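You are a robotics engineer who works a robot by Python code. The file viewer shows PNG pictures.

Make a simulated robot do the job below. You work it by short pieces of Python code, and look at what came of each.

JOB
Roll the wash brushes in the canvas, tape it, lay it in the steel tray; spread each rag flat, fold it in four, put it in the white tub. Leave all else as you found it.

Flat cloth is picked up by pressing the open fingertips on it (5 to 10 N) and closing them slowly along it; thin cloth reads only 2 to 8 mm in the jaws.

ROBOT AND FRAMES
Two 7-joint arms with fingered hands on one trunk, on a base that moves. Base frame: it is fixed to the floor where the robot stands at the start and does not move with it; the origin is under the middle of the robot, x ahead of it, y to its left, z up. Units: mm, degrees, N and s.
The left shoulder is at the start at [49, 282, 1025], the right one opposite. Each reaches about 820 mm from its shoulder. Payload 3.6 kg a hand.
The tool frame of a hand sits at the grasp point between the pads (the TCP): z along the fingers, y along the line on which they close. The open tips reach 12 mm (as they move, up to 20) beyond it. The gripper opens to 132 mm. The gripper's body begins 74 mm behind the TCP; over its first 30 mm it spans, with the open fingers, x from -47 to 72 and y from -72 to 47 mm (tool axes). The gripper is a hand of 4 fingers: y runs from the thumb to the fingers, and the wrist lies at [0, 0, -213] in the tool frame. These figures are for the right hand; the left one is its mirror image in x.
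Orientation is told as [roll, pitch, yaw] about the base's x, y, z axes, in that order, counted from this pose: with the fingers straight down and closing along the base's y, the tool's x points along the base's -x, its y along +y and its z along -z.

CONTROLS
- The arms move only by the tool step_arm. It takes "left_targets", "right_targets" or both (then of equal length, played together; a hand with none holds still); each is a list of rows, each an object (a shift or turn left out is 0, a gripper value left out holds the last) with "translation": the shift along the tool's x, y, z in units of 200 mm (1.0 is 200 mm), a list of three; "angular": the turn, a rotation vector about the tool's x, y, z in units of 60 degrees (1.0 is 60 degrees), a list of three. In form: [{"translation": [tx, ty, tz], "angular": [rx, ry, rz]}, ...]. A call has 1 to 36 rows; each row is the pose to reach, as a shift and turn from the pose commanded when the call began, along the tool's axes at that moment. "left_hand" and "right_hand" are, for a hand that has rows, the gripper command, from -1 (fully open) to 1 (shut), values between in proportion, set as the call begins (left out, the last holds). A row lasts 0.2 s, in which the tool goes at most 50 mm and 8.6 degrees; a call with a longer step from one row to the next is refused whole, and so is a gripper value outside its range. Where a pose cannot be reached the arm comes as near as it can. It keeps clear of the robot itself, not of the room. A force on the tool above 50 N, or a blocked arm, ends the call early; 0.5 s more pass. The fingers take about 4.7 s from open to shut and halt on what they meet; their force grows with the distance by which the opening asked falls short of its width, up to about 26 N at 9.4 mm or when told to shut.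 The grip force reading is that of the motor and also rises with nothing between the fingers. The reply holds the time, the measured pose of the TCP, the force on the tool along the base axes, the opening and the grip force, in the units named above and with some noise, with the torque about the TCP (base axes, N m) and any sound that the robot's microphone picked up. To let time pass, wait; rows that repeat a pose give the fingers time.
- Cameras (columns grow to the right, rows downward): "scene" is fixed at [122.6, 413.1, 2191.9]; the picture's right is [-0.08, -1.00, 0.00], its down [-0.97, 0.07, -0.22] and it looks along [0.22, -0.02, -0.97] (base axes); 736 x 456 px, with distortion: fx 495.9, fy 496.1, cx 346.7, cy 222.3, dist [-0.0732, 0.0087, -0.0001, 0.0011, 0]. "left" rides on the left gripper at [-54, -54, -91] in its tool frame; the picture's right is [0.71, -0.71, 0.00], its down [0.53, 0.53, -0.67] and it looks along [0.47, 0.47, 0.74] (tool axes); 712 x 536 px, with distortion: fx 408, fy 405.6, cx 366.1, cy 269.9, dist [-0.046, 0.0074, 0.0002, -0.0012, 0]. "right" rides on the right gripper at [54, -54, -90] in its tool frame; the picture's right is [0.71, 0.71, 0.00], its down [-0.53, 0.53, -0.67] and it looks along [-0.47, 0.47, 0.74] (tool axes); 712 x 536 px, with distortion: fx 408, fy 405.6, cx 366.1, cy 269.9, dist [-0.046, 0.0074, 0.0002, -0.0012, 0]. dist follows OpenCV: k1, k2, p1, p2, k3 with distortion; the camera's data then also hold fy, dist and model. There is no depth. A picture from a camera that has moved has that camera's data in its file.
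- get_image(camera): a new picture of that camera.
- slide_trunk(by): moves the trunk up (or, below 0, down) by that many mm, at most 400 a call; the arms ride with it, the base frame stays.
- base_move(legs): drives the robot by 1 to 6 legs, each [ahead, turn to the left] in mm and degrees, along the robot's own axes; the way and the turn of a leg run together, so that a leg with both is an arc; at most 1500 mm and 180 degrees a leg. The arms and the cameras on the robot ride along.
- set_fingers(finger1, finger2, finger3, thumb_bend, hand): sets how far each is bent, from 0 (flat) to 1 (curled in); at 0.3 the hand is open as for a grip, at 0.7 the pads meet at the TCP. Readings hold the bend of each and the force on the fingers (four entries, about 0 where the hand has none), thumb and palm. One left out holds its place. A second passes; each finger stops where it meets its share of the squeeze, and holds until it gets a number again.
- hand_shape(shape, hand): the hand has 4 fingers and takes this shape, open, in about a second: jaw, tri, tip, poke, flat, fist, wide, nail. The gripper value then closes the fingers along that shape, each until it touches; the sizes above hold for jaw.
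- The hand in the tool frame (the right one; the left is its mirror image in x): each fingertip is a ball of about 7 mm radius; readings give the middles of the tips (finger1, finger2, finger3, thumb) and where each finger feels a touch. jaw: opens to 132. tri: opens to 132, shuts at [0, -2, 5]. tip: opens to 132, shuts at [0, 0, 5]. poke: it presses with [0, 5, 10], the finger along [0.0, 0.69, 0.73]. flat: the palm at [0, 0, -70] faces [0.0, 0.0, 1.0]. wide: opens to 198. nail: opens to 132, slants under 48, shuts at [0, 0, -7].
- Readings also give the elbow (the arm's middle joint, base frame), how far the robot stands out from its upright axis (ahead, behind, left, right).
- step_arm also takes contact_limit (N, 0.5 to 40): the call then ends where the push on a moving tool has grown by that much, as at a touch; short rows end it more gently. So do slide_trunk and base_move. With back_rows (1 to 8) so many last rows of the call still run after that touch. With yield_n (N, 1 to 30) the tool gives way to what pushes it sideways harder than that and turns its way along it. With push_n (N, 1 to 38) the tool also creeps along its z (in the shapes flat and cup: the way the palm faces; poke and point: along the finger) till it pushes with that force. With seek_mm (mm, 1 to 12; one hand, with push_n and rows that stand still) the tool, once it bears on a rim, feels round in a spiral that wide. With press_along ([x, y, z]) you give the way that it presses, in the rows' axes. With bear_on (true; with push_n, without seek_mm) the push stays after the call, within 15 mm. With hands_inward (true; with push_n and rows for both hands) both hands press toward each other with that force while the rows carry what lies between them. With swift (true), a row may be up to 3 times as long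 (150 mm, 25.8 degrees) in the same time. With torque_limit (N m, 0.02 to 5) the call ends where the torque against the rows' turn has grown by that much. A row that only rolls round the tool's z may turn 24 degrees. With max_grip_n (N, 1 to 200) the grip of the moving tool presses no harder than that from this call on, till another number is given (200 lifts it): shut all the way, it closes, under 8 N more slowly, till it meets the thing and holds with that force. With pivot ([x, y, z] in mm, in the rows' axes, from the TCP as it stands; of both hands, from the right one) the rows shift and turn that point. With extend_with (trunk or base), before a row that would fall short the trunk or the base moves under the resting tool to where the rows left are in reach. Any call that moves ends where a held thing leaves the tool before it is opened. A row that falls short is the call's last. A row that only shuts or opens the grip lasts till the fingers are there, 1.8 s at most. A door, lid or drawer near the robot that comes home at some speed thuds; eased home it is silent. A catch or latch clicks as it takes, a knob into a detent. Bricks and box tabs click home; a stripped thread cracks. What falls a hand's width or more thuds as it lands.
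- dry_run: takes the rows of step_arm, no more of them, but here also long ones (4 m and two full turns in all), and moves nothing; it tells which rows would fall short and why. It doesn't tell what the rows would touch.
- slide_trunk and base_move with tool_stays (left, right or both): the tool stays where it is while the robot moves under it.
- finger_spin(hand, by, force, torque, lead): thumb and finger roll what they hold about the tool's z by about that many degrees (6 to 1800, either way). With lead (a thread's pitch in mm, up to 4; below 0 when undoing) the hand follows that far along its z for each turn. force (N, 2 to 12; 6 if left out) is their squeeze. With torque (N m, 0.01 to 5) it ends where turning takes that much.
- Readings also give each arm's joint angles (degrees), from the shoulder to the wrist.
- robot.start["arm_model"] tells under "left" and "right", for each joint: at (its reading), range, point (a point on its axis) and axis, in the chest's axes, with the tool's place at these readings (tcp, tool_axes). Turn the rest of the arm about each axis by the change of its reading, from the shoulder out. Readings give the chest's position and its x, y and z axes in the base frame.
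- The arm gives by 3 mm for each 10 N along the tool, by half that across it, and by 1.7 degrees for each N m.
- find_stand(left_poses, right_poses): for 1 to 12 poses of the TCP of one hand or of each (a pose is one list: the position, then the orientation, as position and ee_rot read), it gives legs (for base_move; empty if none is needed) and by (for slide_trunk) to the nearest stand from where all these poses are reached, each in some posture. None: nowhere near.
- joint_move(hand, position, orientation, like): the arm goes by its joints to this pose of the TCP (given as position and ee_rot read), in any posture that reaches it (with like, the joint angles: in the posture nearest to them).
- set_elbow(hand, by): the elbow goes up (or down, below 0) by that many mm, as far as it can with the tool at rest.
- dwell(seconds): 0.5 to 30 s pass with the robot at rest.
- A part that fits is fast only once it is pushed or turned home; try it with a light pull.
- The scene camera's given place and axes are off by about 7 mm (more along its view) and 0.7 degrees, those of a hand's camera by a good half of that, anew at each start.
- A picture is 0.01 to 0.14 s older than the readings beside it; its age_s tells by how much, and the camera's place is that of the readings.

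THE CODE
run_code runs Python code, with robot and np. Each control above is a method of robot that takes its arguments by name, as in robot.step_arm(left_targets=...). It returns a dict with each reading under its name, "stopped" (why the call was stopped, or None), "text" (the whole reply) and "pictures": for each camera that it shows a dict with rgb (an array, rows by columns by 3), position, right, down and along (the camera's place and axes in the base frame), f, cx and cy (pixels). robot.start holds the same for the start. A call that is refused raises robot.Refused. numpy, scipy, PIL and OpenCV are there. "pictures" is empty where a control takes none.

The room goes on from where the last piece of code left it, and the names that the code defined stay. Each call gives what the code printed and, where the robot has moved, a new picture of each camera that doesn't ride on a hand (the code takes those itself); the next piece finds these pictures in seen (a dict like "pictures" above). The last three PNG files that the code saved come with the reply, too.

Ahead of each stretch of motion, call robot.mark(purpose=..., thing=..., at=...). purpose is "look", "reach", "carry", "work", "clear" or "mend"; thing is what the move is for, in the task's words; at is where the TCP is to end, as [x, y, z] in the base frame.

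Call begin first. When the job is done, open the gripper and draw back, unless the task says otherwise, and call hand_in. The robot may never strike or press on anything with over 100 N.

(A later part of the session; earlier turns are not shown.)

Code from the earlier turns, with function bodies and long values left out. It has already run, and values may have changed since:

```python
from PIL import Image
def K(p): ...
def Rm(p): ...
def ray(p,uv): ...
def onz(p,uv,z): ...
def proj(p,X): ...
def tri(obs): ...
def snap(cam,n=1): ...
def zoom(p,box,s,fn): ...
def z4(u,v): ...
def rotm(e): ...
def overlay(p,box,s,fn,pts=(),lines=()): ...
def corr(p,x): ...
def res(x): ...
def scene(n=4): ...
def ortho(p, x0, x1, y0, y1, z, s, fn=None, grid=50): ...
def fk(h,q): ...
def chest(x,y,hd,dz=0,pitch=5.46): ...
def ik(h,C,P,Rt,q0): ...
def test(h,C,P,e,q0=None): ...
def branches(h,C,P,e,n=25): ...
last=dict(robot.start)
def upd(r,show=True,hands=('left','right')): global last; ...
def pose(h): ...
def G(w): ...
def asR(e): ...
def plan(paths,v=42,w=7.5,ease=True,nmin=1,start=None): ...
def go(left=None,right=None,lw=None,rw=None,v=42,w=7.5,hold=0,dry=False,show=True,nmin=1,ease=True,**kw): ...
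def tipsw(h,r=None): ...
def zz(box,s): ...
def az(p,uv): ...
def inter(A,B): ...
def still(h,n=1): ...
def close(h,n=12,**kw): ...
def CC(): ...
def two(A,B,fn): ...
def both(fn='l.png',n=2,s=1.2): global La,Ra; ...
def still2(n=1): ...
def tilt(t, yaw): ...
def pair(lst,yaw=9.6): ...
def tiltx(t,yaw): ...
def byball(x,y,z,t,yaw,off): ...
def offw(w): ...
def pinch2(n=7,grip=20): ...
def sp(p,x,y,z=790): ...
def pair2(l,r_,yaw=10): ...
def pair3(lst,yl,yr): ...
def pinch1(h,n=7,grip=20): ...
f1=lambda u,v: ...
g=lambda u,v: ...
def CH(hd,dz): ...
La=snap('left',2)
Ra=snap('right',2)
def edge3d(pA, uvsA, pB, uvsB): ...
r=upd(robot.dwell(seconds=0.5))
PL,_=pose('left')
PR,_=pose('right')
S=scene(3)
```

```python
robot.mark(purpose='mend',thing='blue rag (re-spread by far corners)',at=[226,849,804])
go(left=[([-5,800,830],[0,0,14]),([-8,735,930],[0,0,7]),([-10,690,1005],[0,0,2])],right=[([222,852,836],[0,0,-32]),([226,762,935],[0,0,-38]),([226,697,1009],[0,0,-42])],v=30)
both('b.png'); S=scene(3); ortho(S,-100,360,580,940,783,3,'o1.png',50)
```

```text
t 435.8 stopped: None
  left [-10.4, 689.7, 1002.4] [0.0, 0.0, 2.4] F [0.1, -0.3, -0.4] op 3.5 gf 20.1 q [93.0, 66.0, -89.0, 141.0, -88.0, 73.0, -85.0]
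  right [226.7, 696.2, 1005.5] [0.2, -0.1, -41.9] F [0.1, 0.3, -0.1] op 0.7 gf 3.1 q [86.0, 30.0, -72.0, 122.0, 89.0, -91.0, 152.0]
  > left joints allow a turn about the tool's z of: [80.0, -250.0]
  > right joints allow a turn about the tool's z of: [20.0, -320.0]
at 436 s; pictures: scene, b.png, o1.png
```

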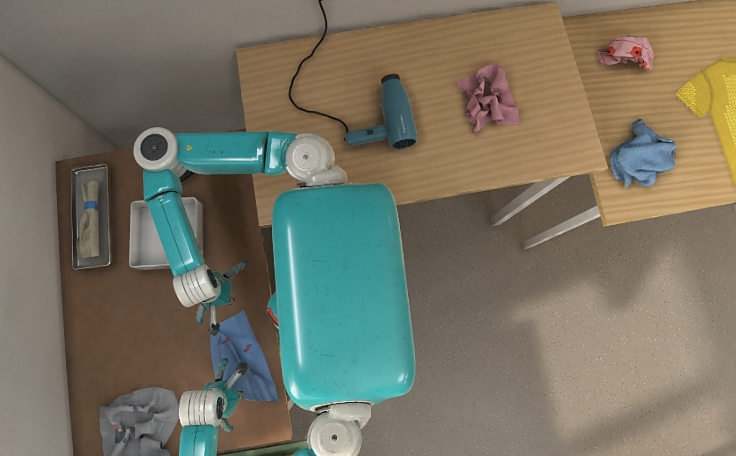

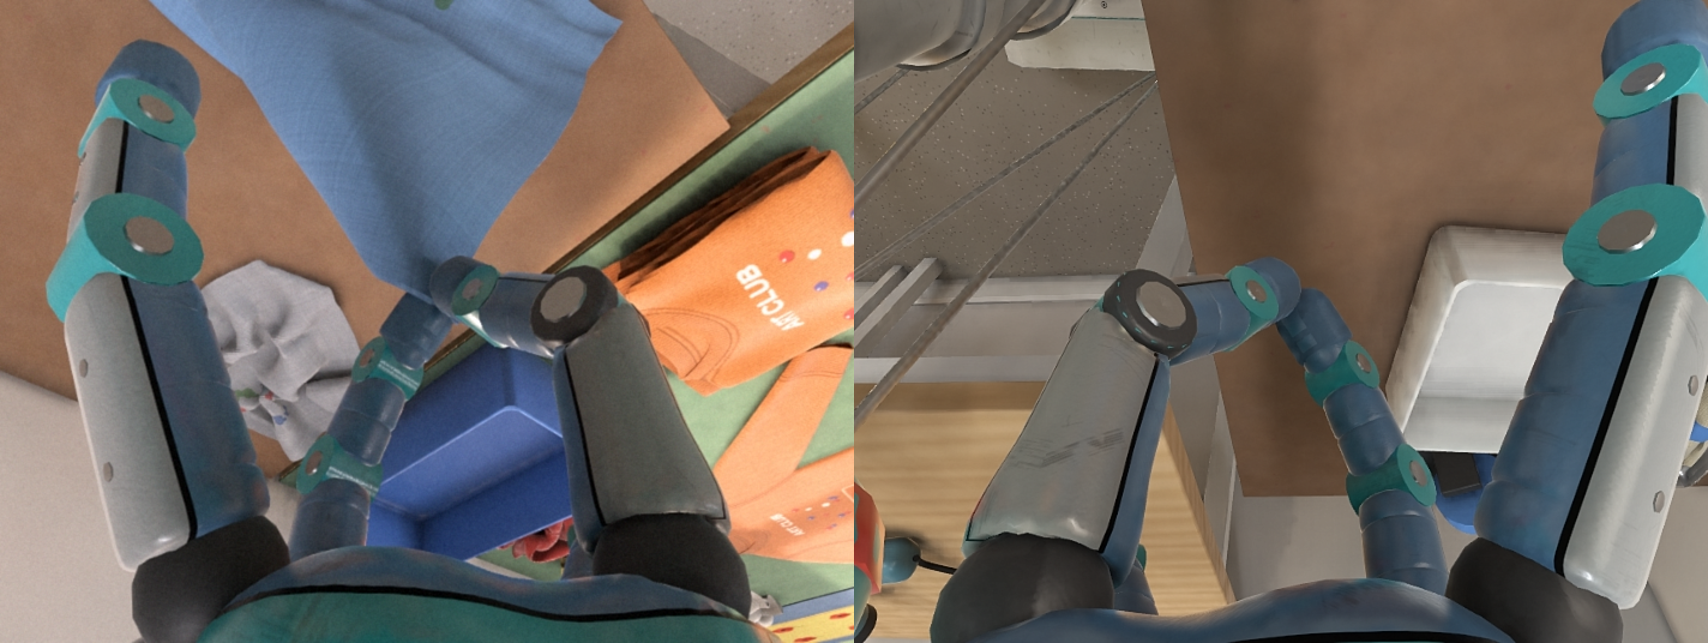

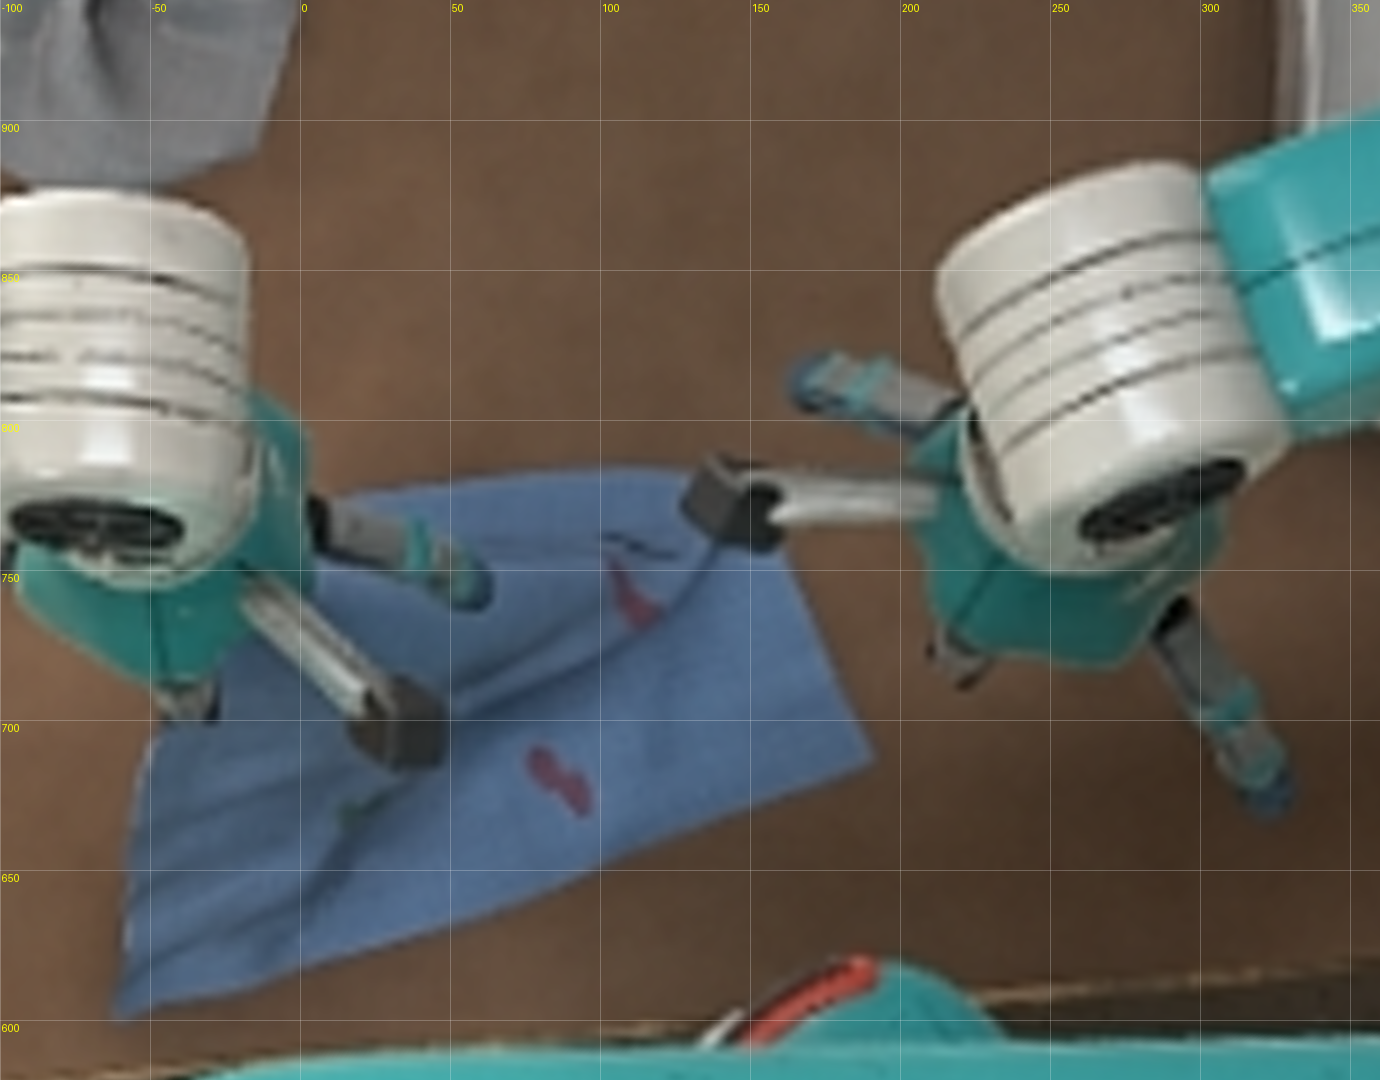

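```python
La=snap('left',3)
Image.fromarray(La['rgb']).crop((0,0,560,300)).resize((1400,750),Image.BICUBIC).save('l.png')
S=scene(5); overlay(S,(190,290,300,420),9,'s.png')
```

```text
at 436 s; pictures: l.png, s.png
```

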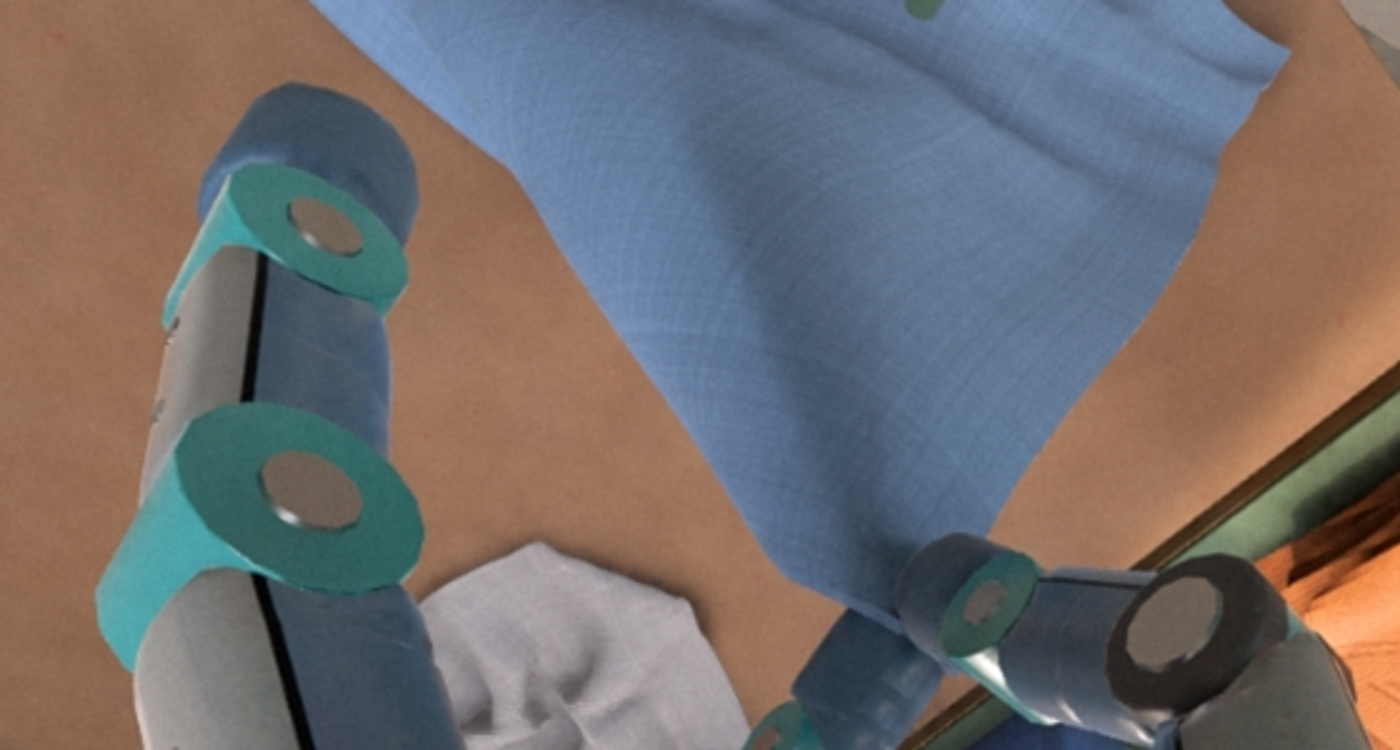

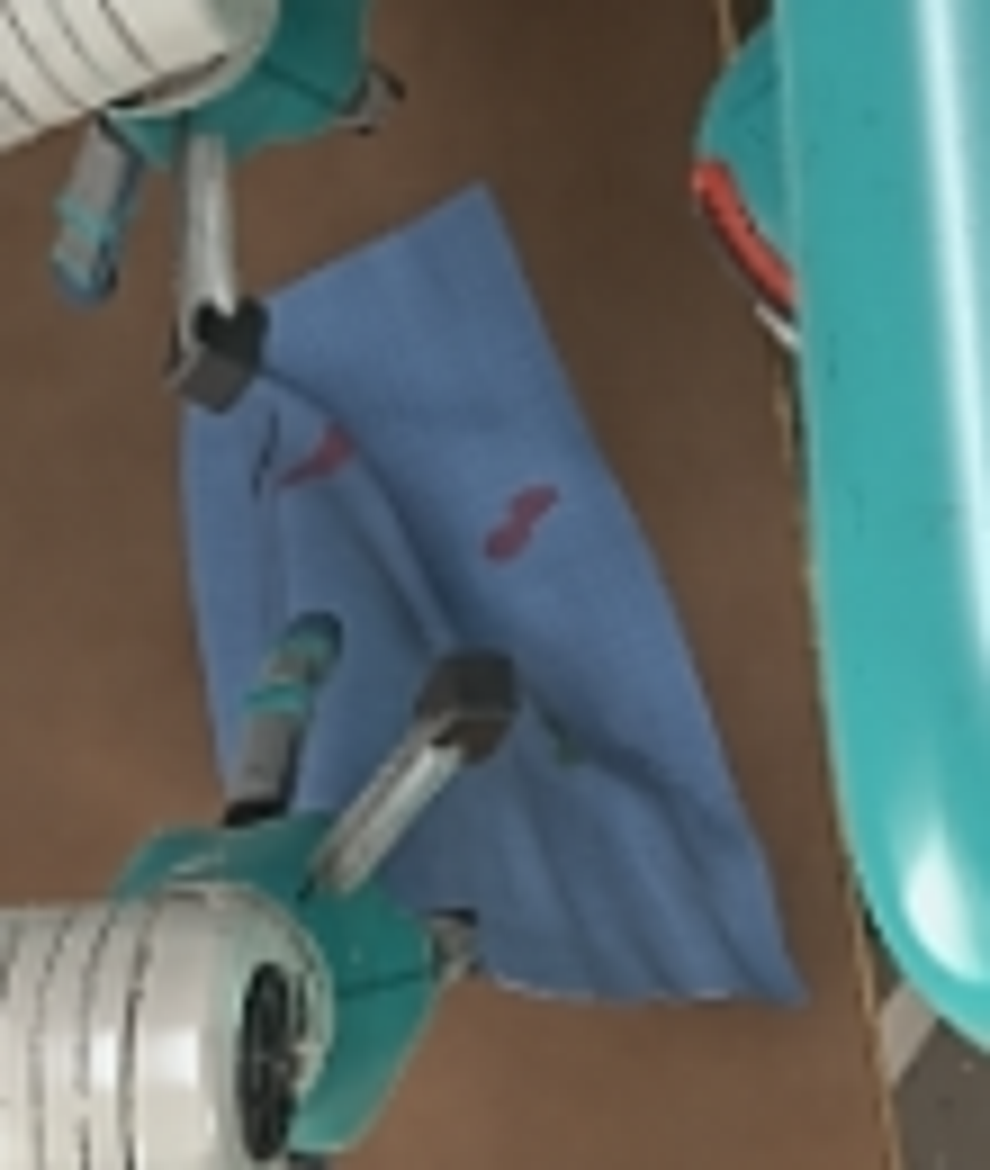

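```python
robot.mark(purpose='mend',thing='blue rag (regrip far-right corner)',at=[140,775,800])
go(right=[([190,745,940],[0,0,-28]),([160,785,870],[0,0,-15])],rw=27)
Ra=snap('right',3); Image.fromarray(Ra['rgb']).resize((1424,1072),Image.BICUBIC).save('r.png')
ortho(Ra,40,240,680,880,787,4,'o2.png',20)
S=scene(3); ortho(S,-100,360,580,940,783,3,'o1.png',50)
```

```text
t 438.0 stopped: None
  right [160.0, 785.9, 869.6] [-0.2, 0.0, -15.5] F [-0.1, 0.2, 0.1] op 28.0 gf 0.1 q [78.0, 14.0, -84.0, 87.0, 78.0, -78.0, 105.0]
  > right joints allow a turn about the tool's z of: [70.0, -270.0]
at 438 s; pictures: scene, r.png, o2.png, o1.png
```

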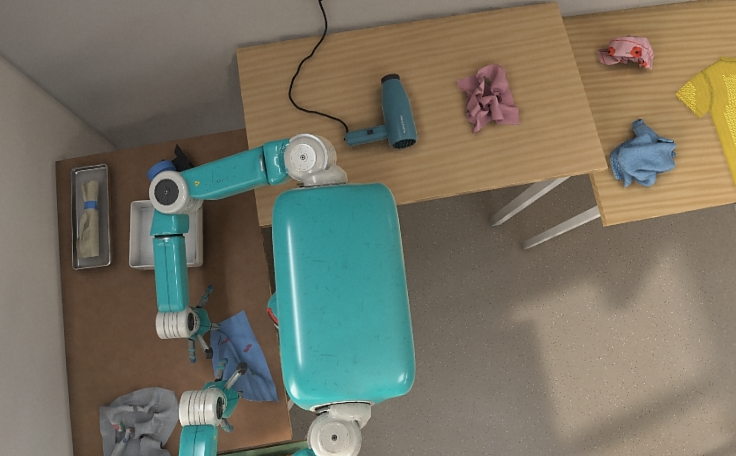

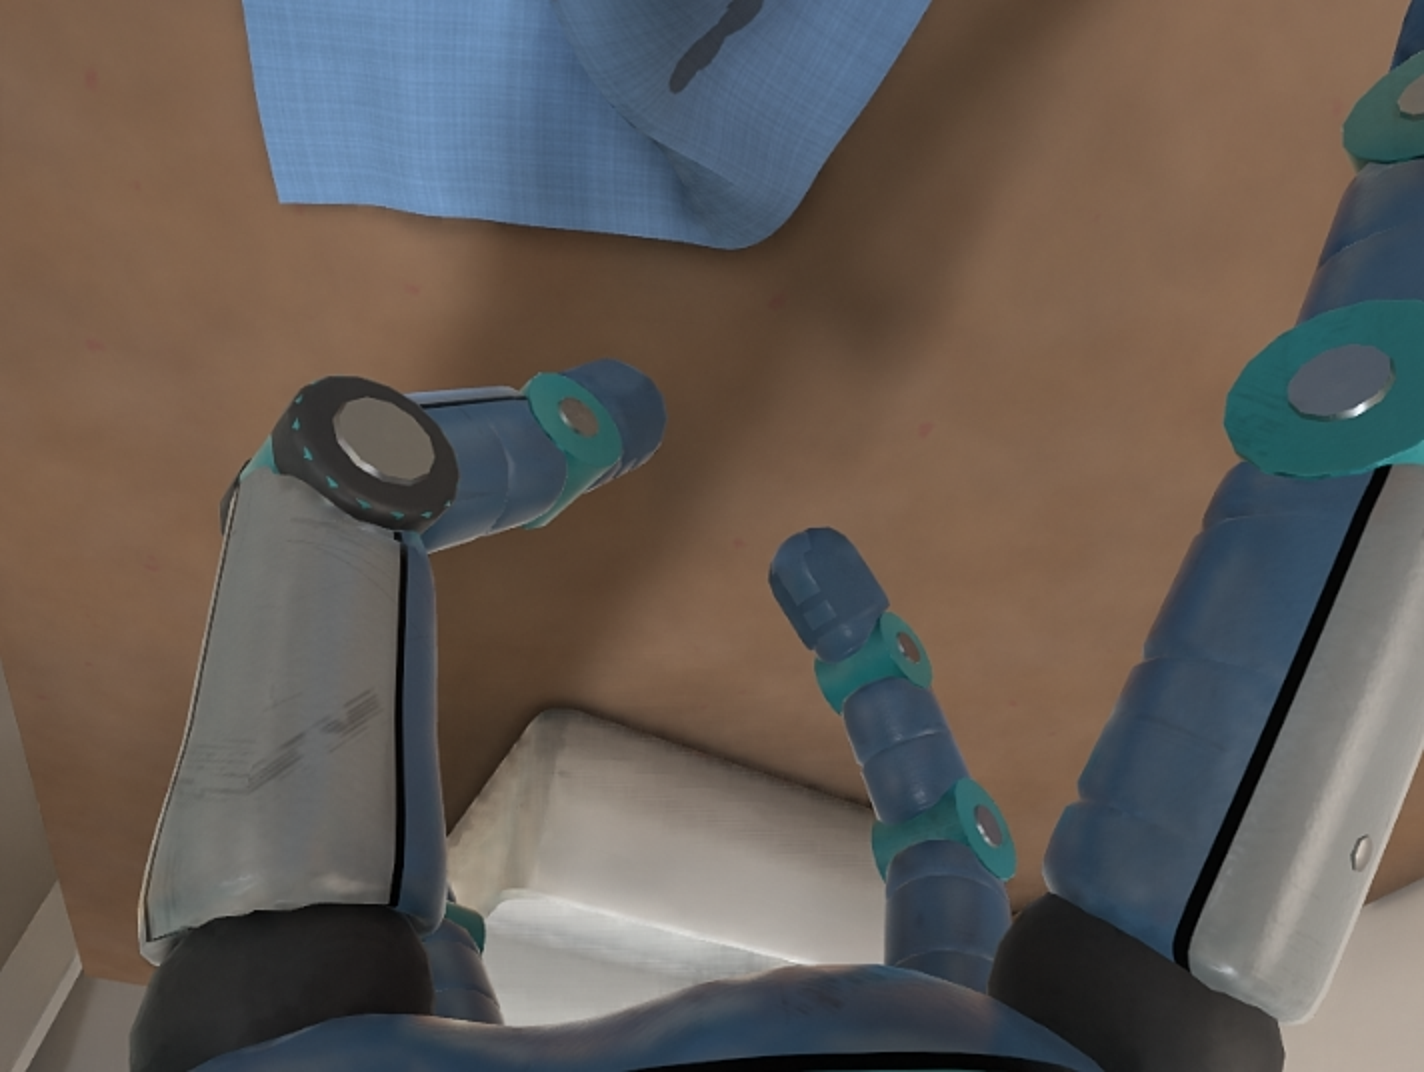

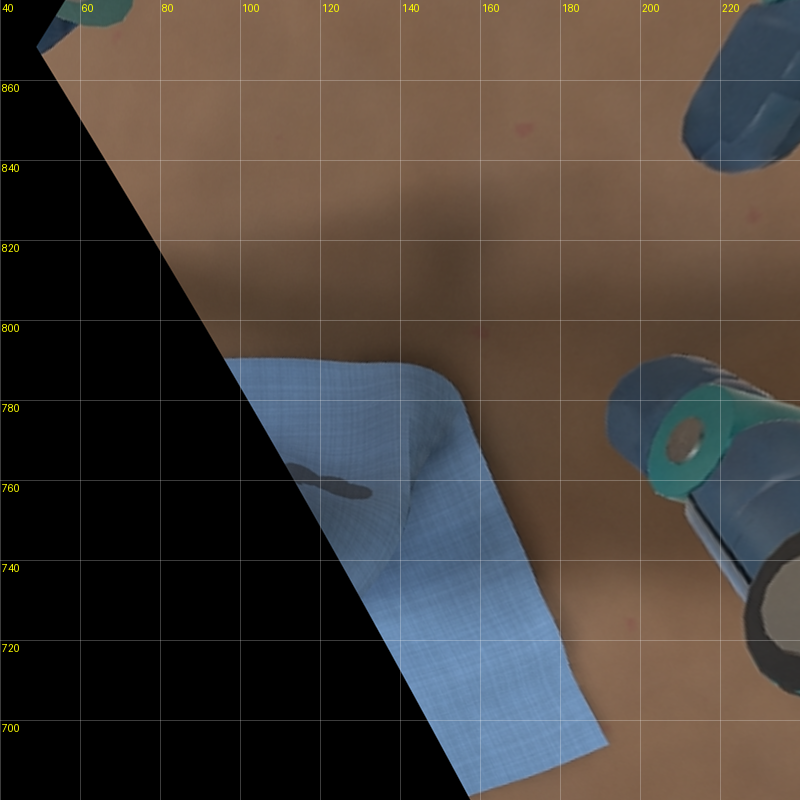

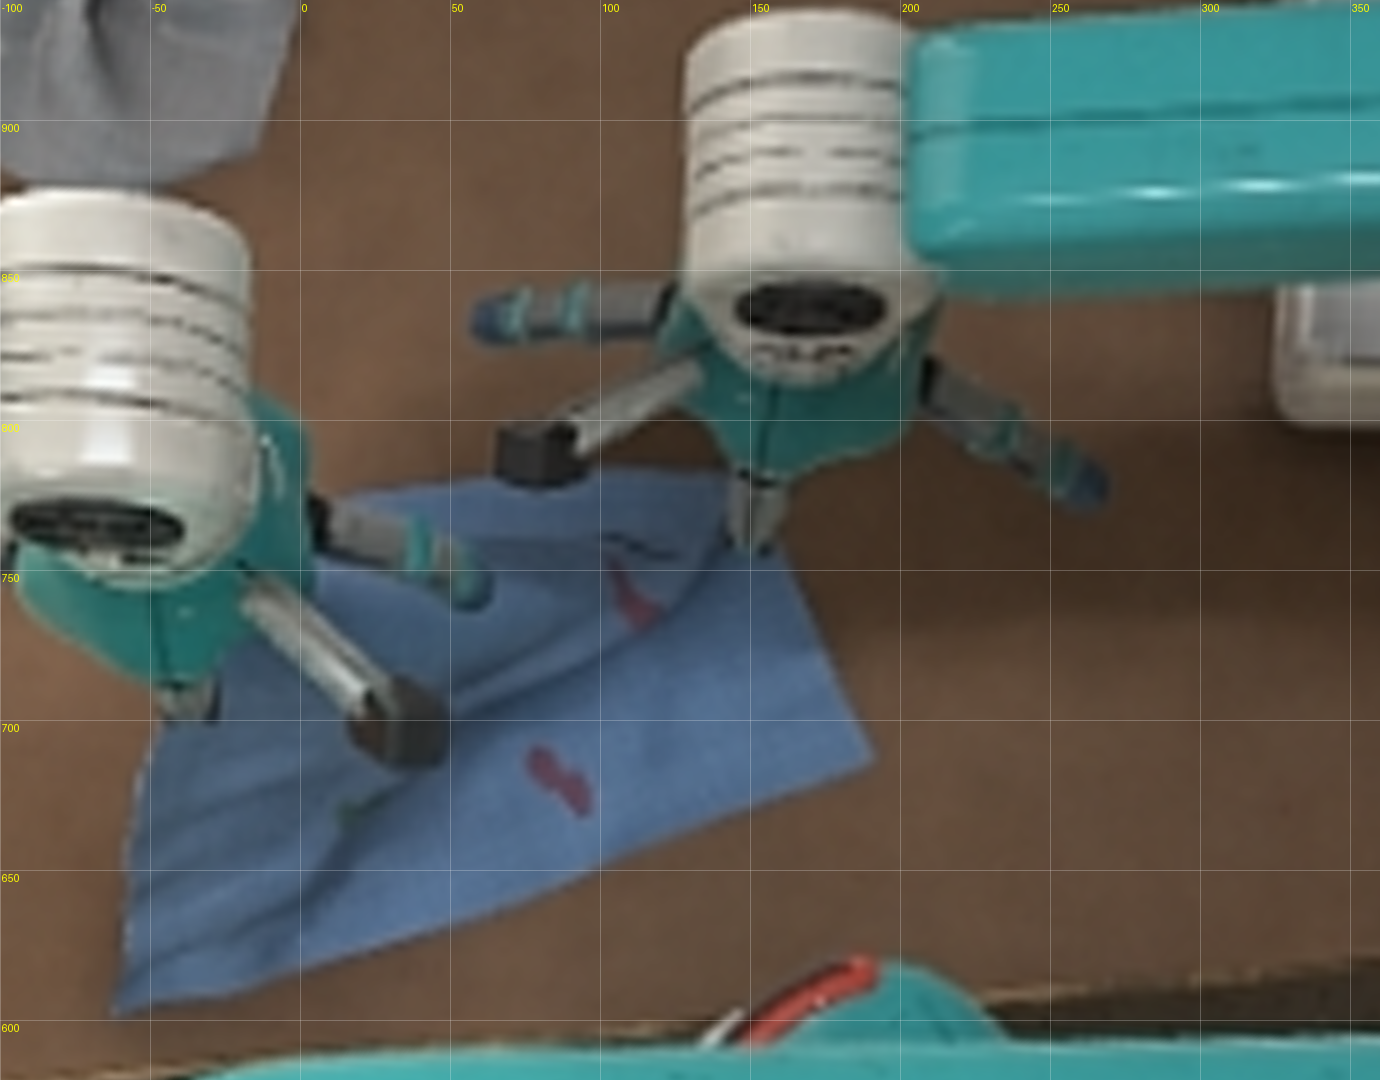

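```python
robot.mark(purpose='mend',thing='blue rag (lay down, regrip near corners)',at=[0,872,815])
go(left=[([-10,770,935],[0,0,4]),([-5,840,860],[0,0,6]),([0,872,815],[0,0,8])],right=[([185,765,872],[0,0,-5]),([205,745,872],[0,0,5]),([215,730,870],[0,0,10])],v=32)
go(left=[([0,868,830],[0,0,8])],lw=27,nmin=3)
S=scene(3); ortho(S,-120,340,580,940,783,3,'o1.png',50); both('b.png')
```

```text
t 440.9 stopped: None
  left [0.3, 873.1, 816.1] [-0.2, -0.1, 7.9] F [0.1, -0.4, 0.0] op 3.5 gf 19.7 q [75.0, 41.0, -96.0, 86.0, -96.0, 62.0, -111.0]
  right [215.0, 730.4, 870.1] [-0.1, 0.1, 10.2] F [-0.3, 0.2, 0.0] op 28.0 gf 0.1 q [77.0, 24.0, -88.0, 108.0, 74.0, -77.0, 91.0]
  > left joints allow a turn about the tool's z of: [60.0, -280.0]
  > right joints allow a turn about the tool's z of: [100.0, -260.0]
t 442.2 stopped: None
  left [0.3, 867.6, 829.6] [0.2, 0.1, 8.0] F [0.1, 0.1, 0.4] op 29.0 gf 0.0 q [76.0, 42.0, -96.0, 90.0, -96.0, 63.0, -109.0]
  > left joints allow a turn about the tool's z of: [60.0, -280.0]
at 442 s; pictures: scene, o1.png, b.png
```

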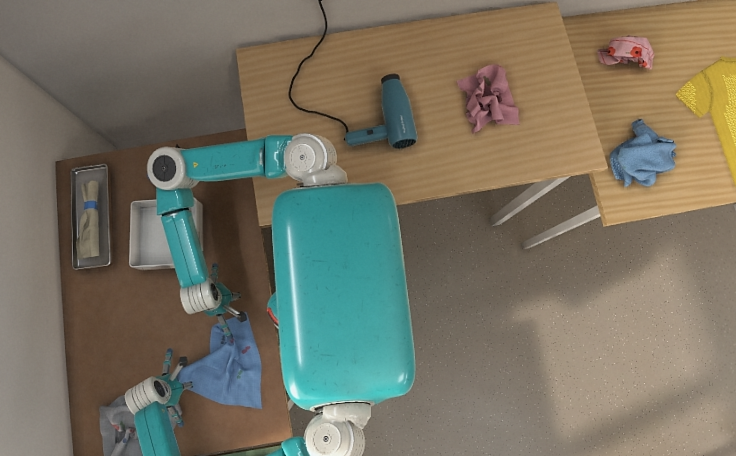

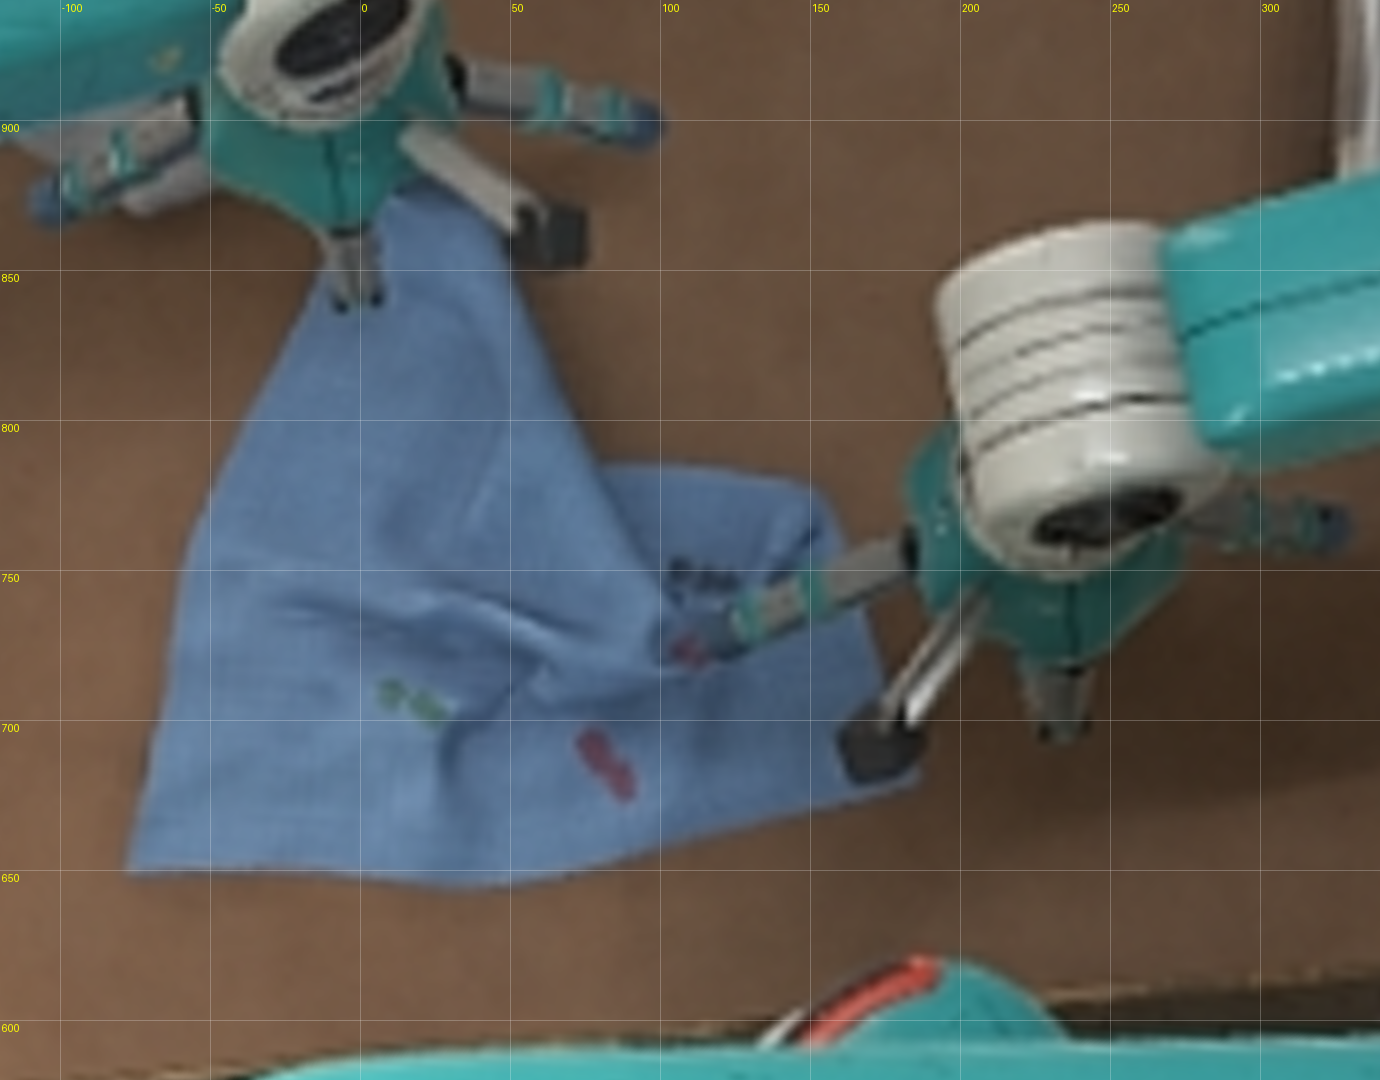

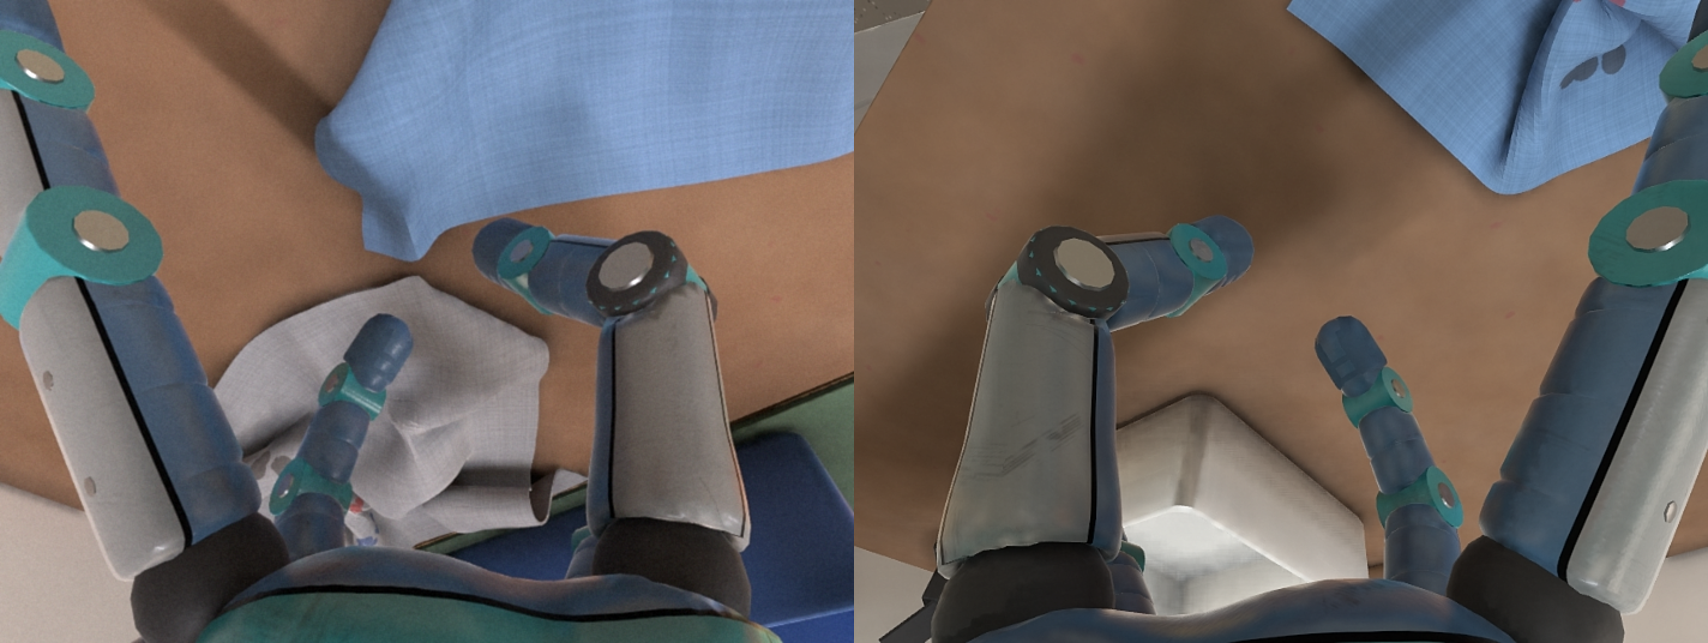

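```python
robot.mark(purpose='mend',thing='blue rag (pinch near corners)',at=[-58,675,793])
go(left=[([-30,780,860],[0,0,4]),([-58,675,835],[0,0,0])],right=[([190,715,860],[0,0,11]),([168,708,839],[0,0,12])],v=35)
both('b.png')
two(ortho(La,-120,20,620,760,782,5,None,20),ortho(Ra,90,230,650,790,786,5,None,20),'o2.png')
```

```text
t 444.0 stopped: None
  left [-58.2, 674.2, 835.1] [0.1, -0.1, -0.1] F [0.2, -0.3, 0.3] op 29.0 gf 0.0 q [70.0, 63.0, -104.0, 134.0, -122.0, 63.0, -87.0]
  right [168.2, 707.4, 838.5] [0.0, -0.1, 11.9] F [0.0, 0.4, -0.1] op 28.0 gf 0.1 q [76.0, 14.0, -91.0, 100.0, 71.0, -76.0, 93.0]
  > left joints allow a turn about the tool's z of: [120.0, -300.0]
  > right joints allow a turn about the tool's z of: [110.0, -270.0]
at 444 s; pictures: scene, b.png, o2.png
```

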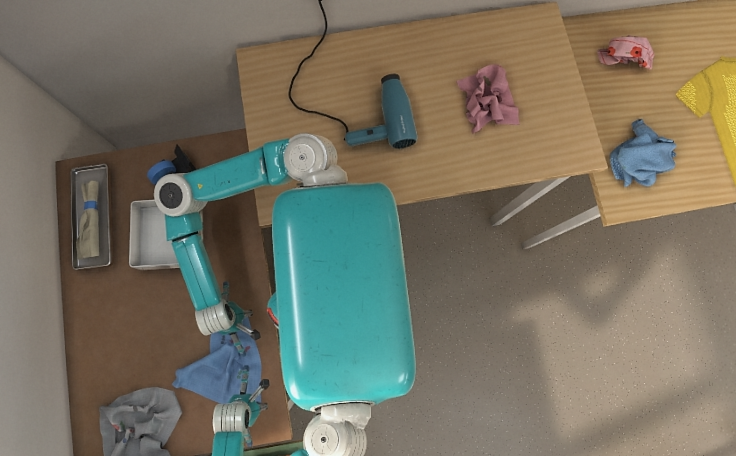

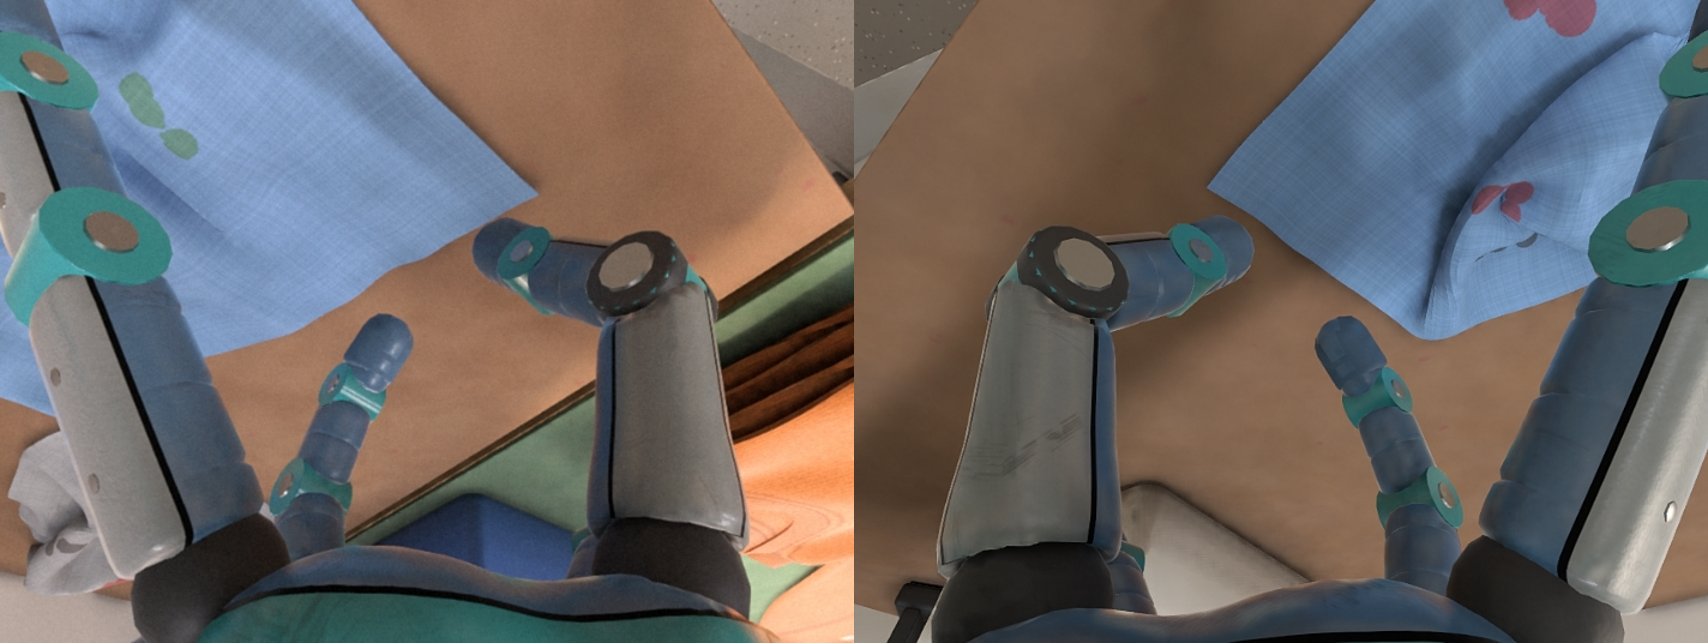

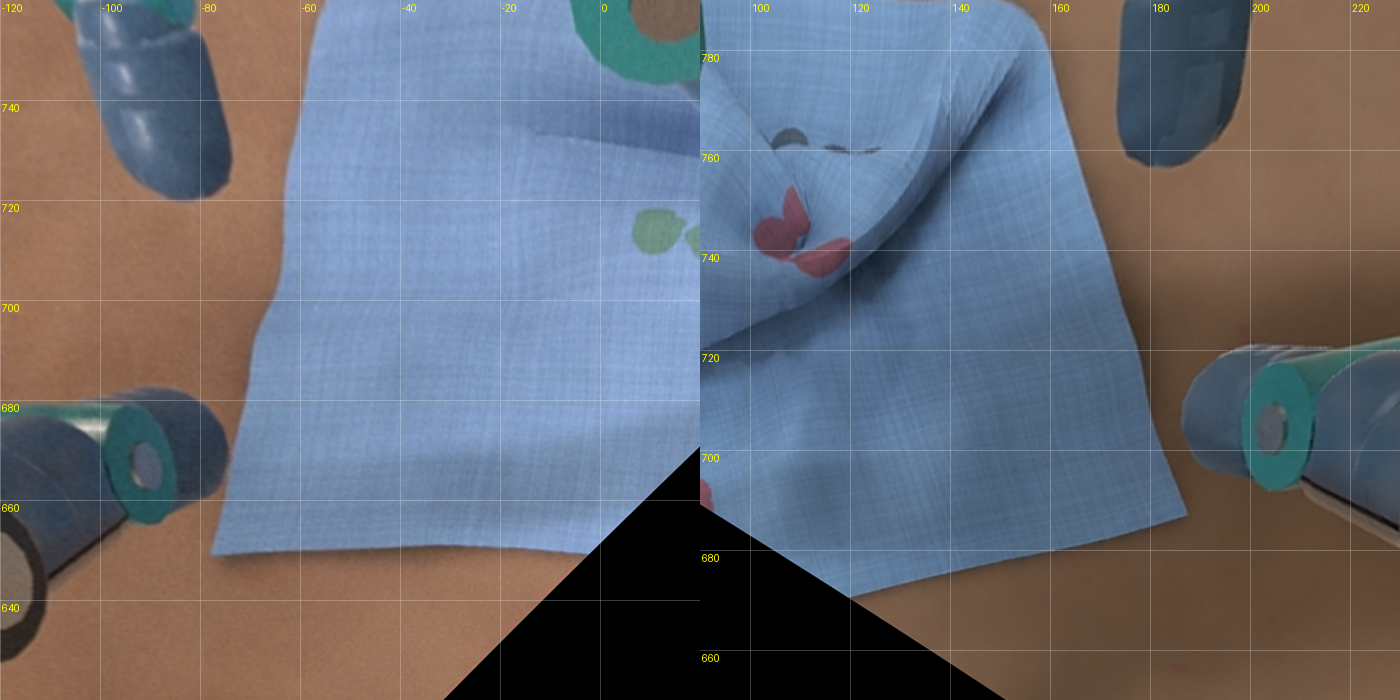

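```python
go(left=[([-55,677,812],[0,0,0]),([-55,677,795],[0,0,0])],right=[([166,710,816],[0,0,12]),([166,710,799],[0,0,12])],v=25)
pinch2()
print(last['left_fingertips'],last['right_fingertips'])
both('b.png')
```

```text
t 445.0 stopped: None
  left [-55.2, 677.4, 795.1] [0.0, 0.3, -0.1] F [0.2, -0.5, 0.2] op 29.0 gf 0.0 q [67.0, 58.0, -106.0, 128.0, -126.0, 61.0, -87.0]
  right [165.5, 710.1, 798.8] [0.0, 0.0, 12.2] F [0.0, 0.1, 0.1] op 28.0 gf 0.1 q [72.0, 12.0, -94.0, 95.0, 68.0, -73.0, 90.0]
  > left joints allow a turn about the tool's z of: [120.0, -320.0]
  > right joints allow a turn about the tool's z of: [110.0, -270.0]
t 448.6 stopped: None
  left [-54.5, 677.1, 790.9] [0.1, 0.0, -0.1] F [1.2, -0.1, 6.3] op 13.6 gf 19.6 q [66.0, 58.0, -106.0, 127.0, -127.0, 60.0, -87.0]
  right [165.1, 710.0, 796.5] [0.3, 0.2, 12.2] F [-0.8, 1.1, 7.2] op 0.7 gf 19.6 q [72.0, 12.0, -94.0, 95.0, 68.0, -73.0, 90.0]
  > left joints allow a turn about the tool's z of: [120.0, -320.0]
  > right joints allow a turn about the tool's z of: [120.0, -270.0]
[[-78.2, -0.3, 3.1], [0.4, 5.6, 1.3], [82.7, -0.3, 1.0], [0.1, -6.9, 2.6]] [[78.6, -0.2, 3.0], [0.0, 8.7, 5.2], [-80.7, -0.2, 1.0], [0.2, -4.5, 4.8]]
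at 449 s; pictures: scene, b.png
```

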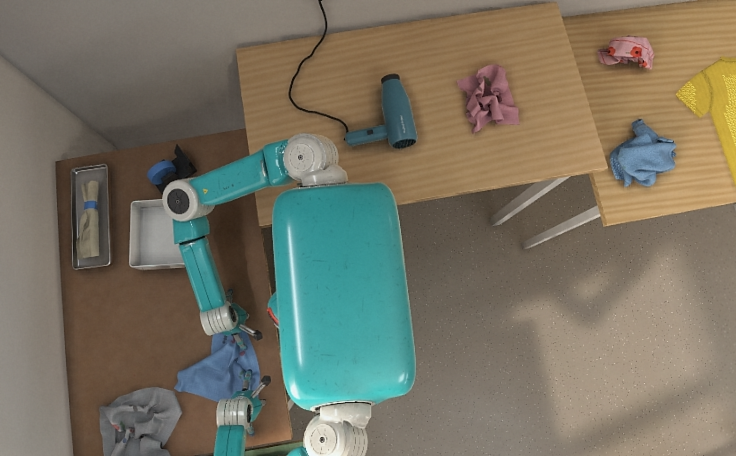

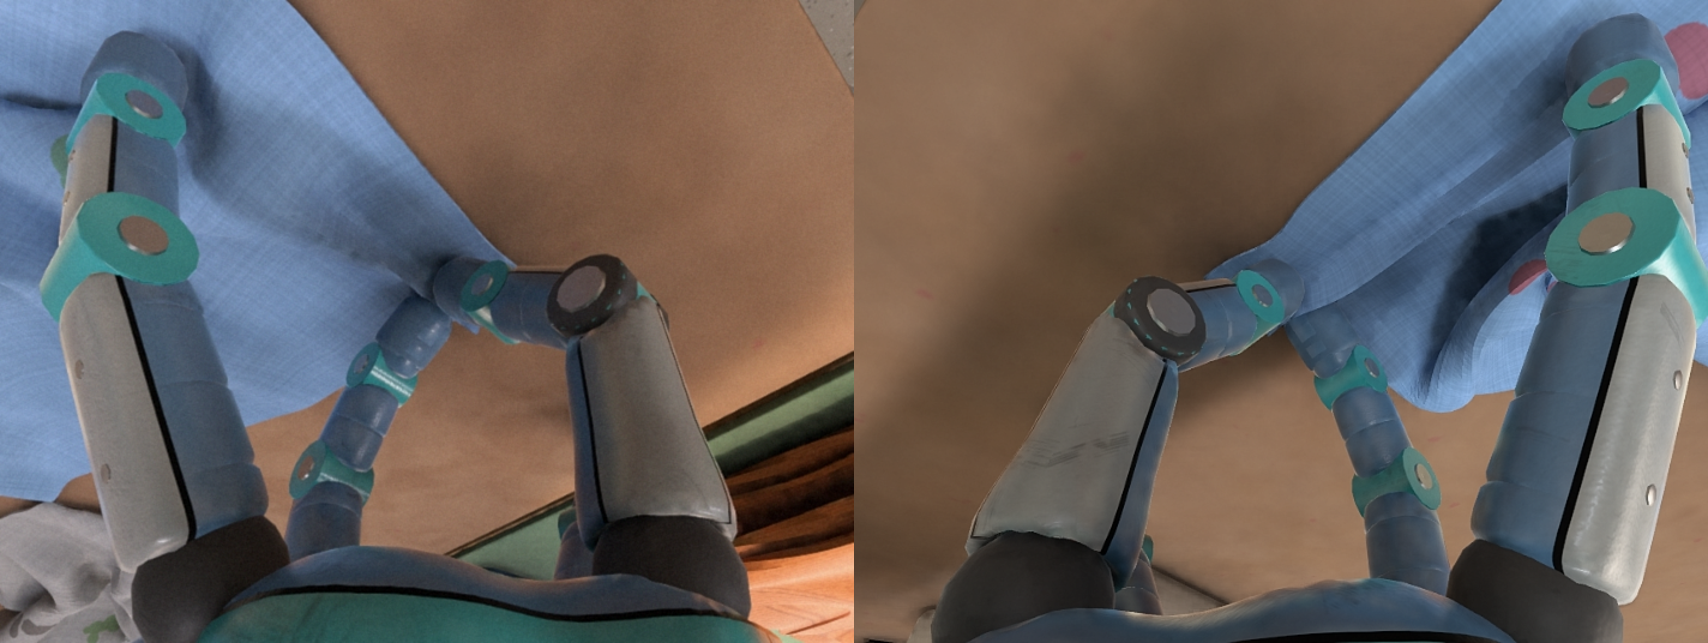

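```python
robot.mark(purpose='work',thing='blue rag (spread flat)',at=[240,931,1066])
go(left=[([-52,680,825],[0,0,0]),([-20,760,930],[0,0,-2]),([10,860,1040],[0,0,-4]),([18,925,1066],[0,0,-4])],
   right=[([166,711,830],[0,0,11]),([199,780,934],[0,0,8]),([231,868,1044],[0,0,5]),([240,931,1070],[0,0,4])],v=35)
both('b.png'); S=scene(3); ortho(S,-180,340,760,1200,783,2.2,'o1.png',50)
```

```text
t 451.8 stopped: None
  left [17.7, 926.3, 1062.4] [-0.1, 0.2, -3.6] F [0.0, -0.6, -0.1] op 13.6 gf 19.7 q [98.0, 46.0, -87.0, 81.0, -74.0, 84.0, -131.0]
  right [240.4, 931.9, 1066.7] [-0.2, 0.0, 4.3] F [-0.2, 0.1, -0.1] op 0.3 gf 20.3 q [94.0, 26.0, -72.0, 67.0, 95.0, -94.0, 56.0]
  > left joints allow a turn about the tool's z of: [40.0, -330.0]
  > right joints allow a turn about the tool's z of: [110.0, -220.0]
at 453 s; pictures: scene, b.png, o1.png
```

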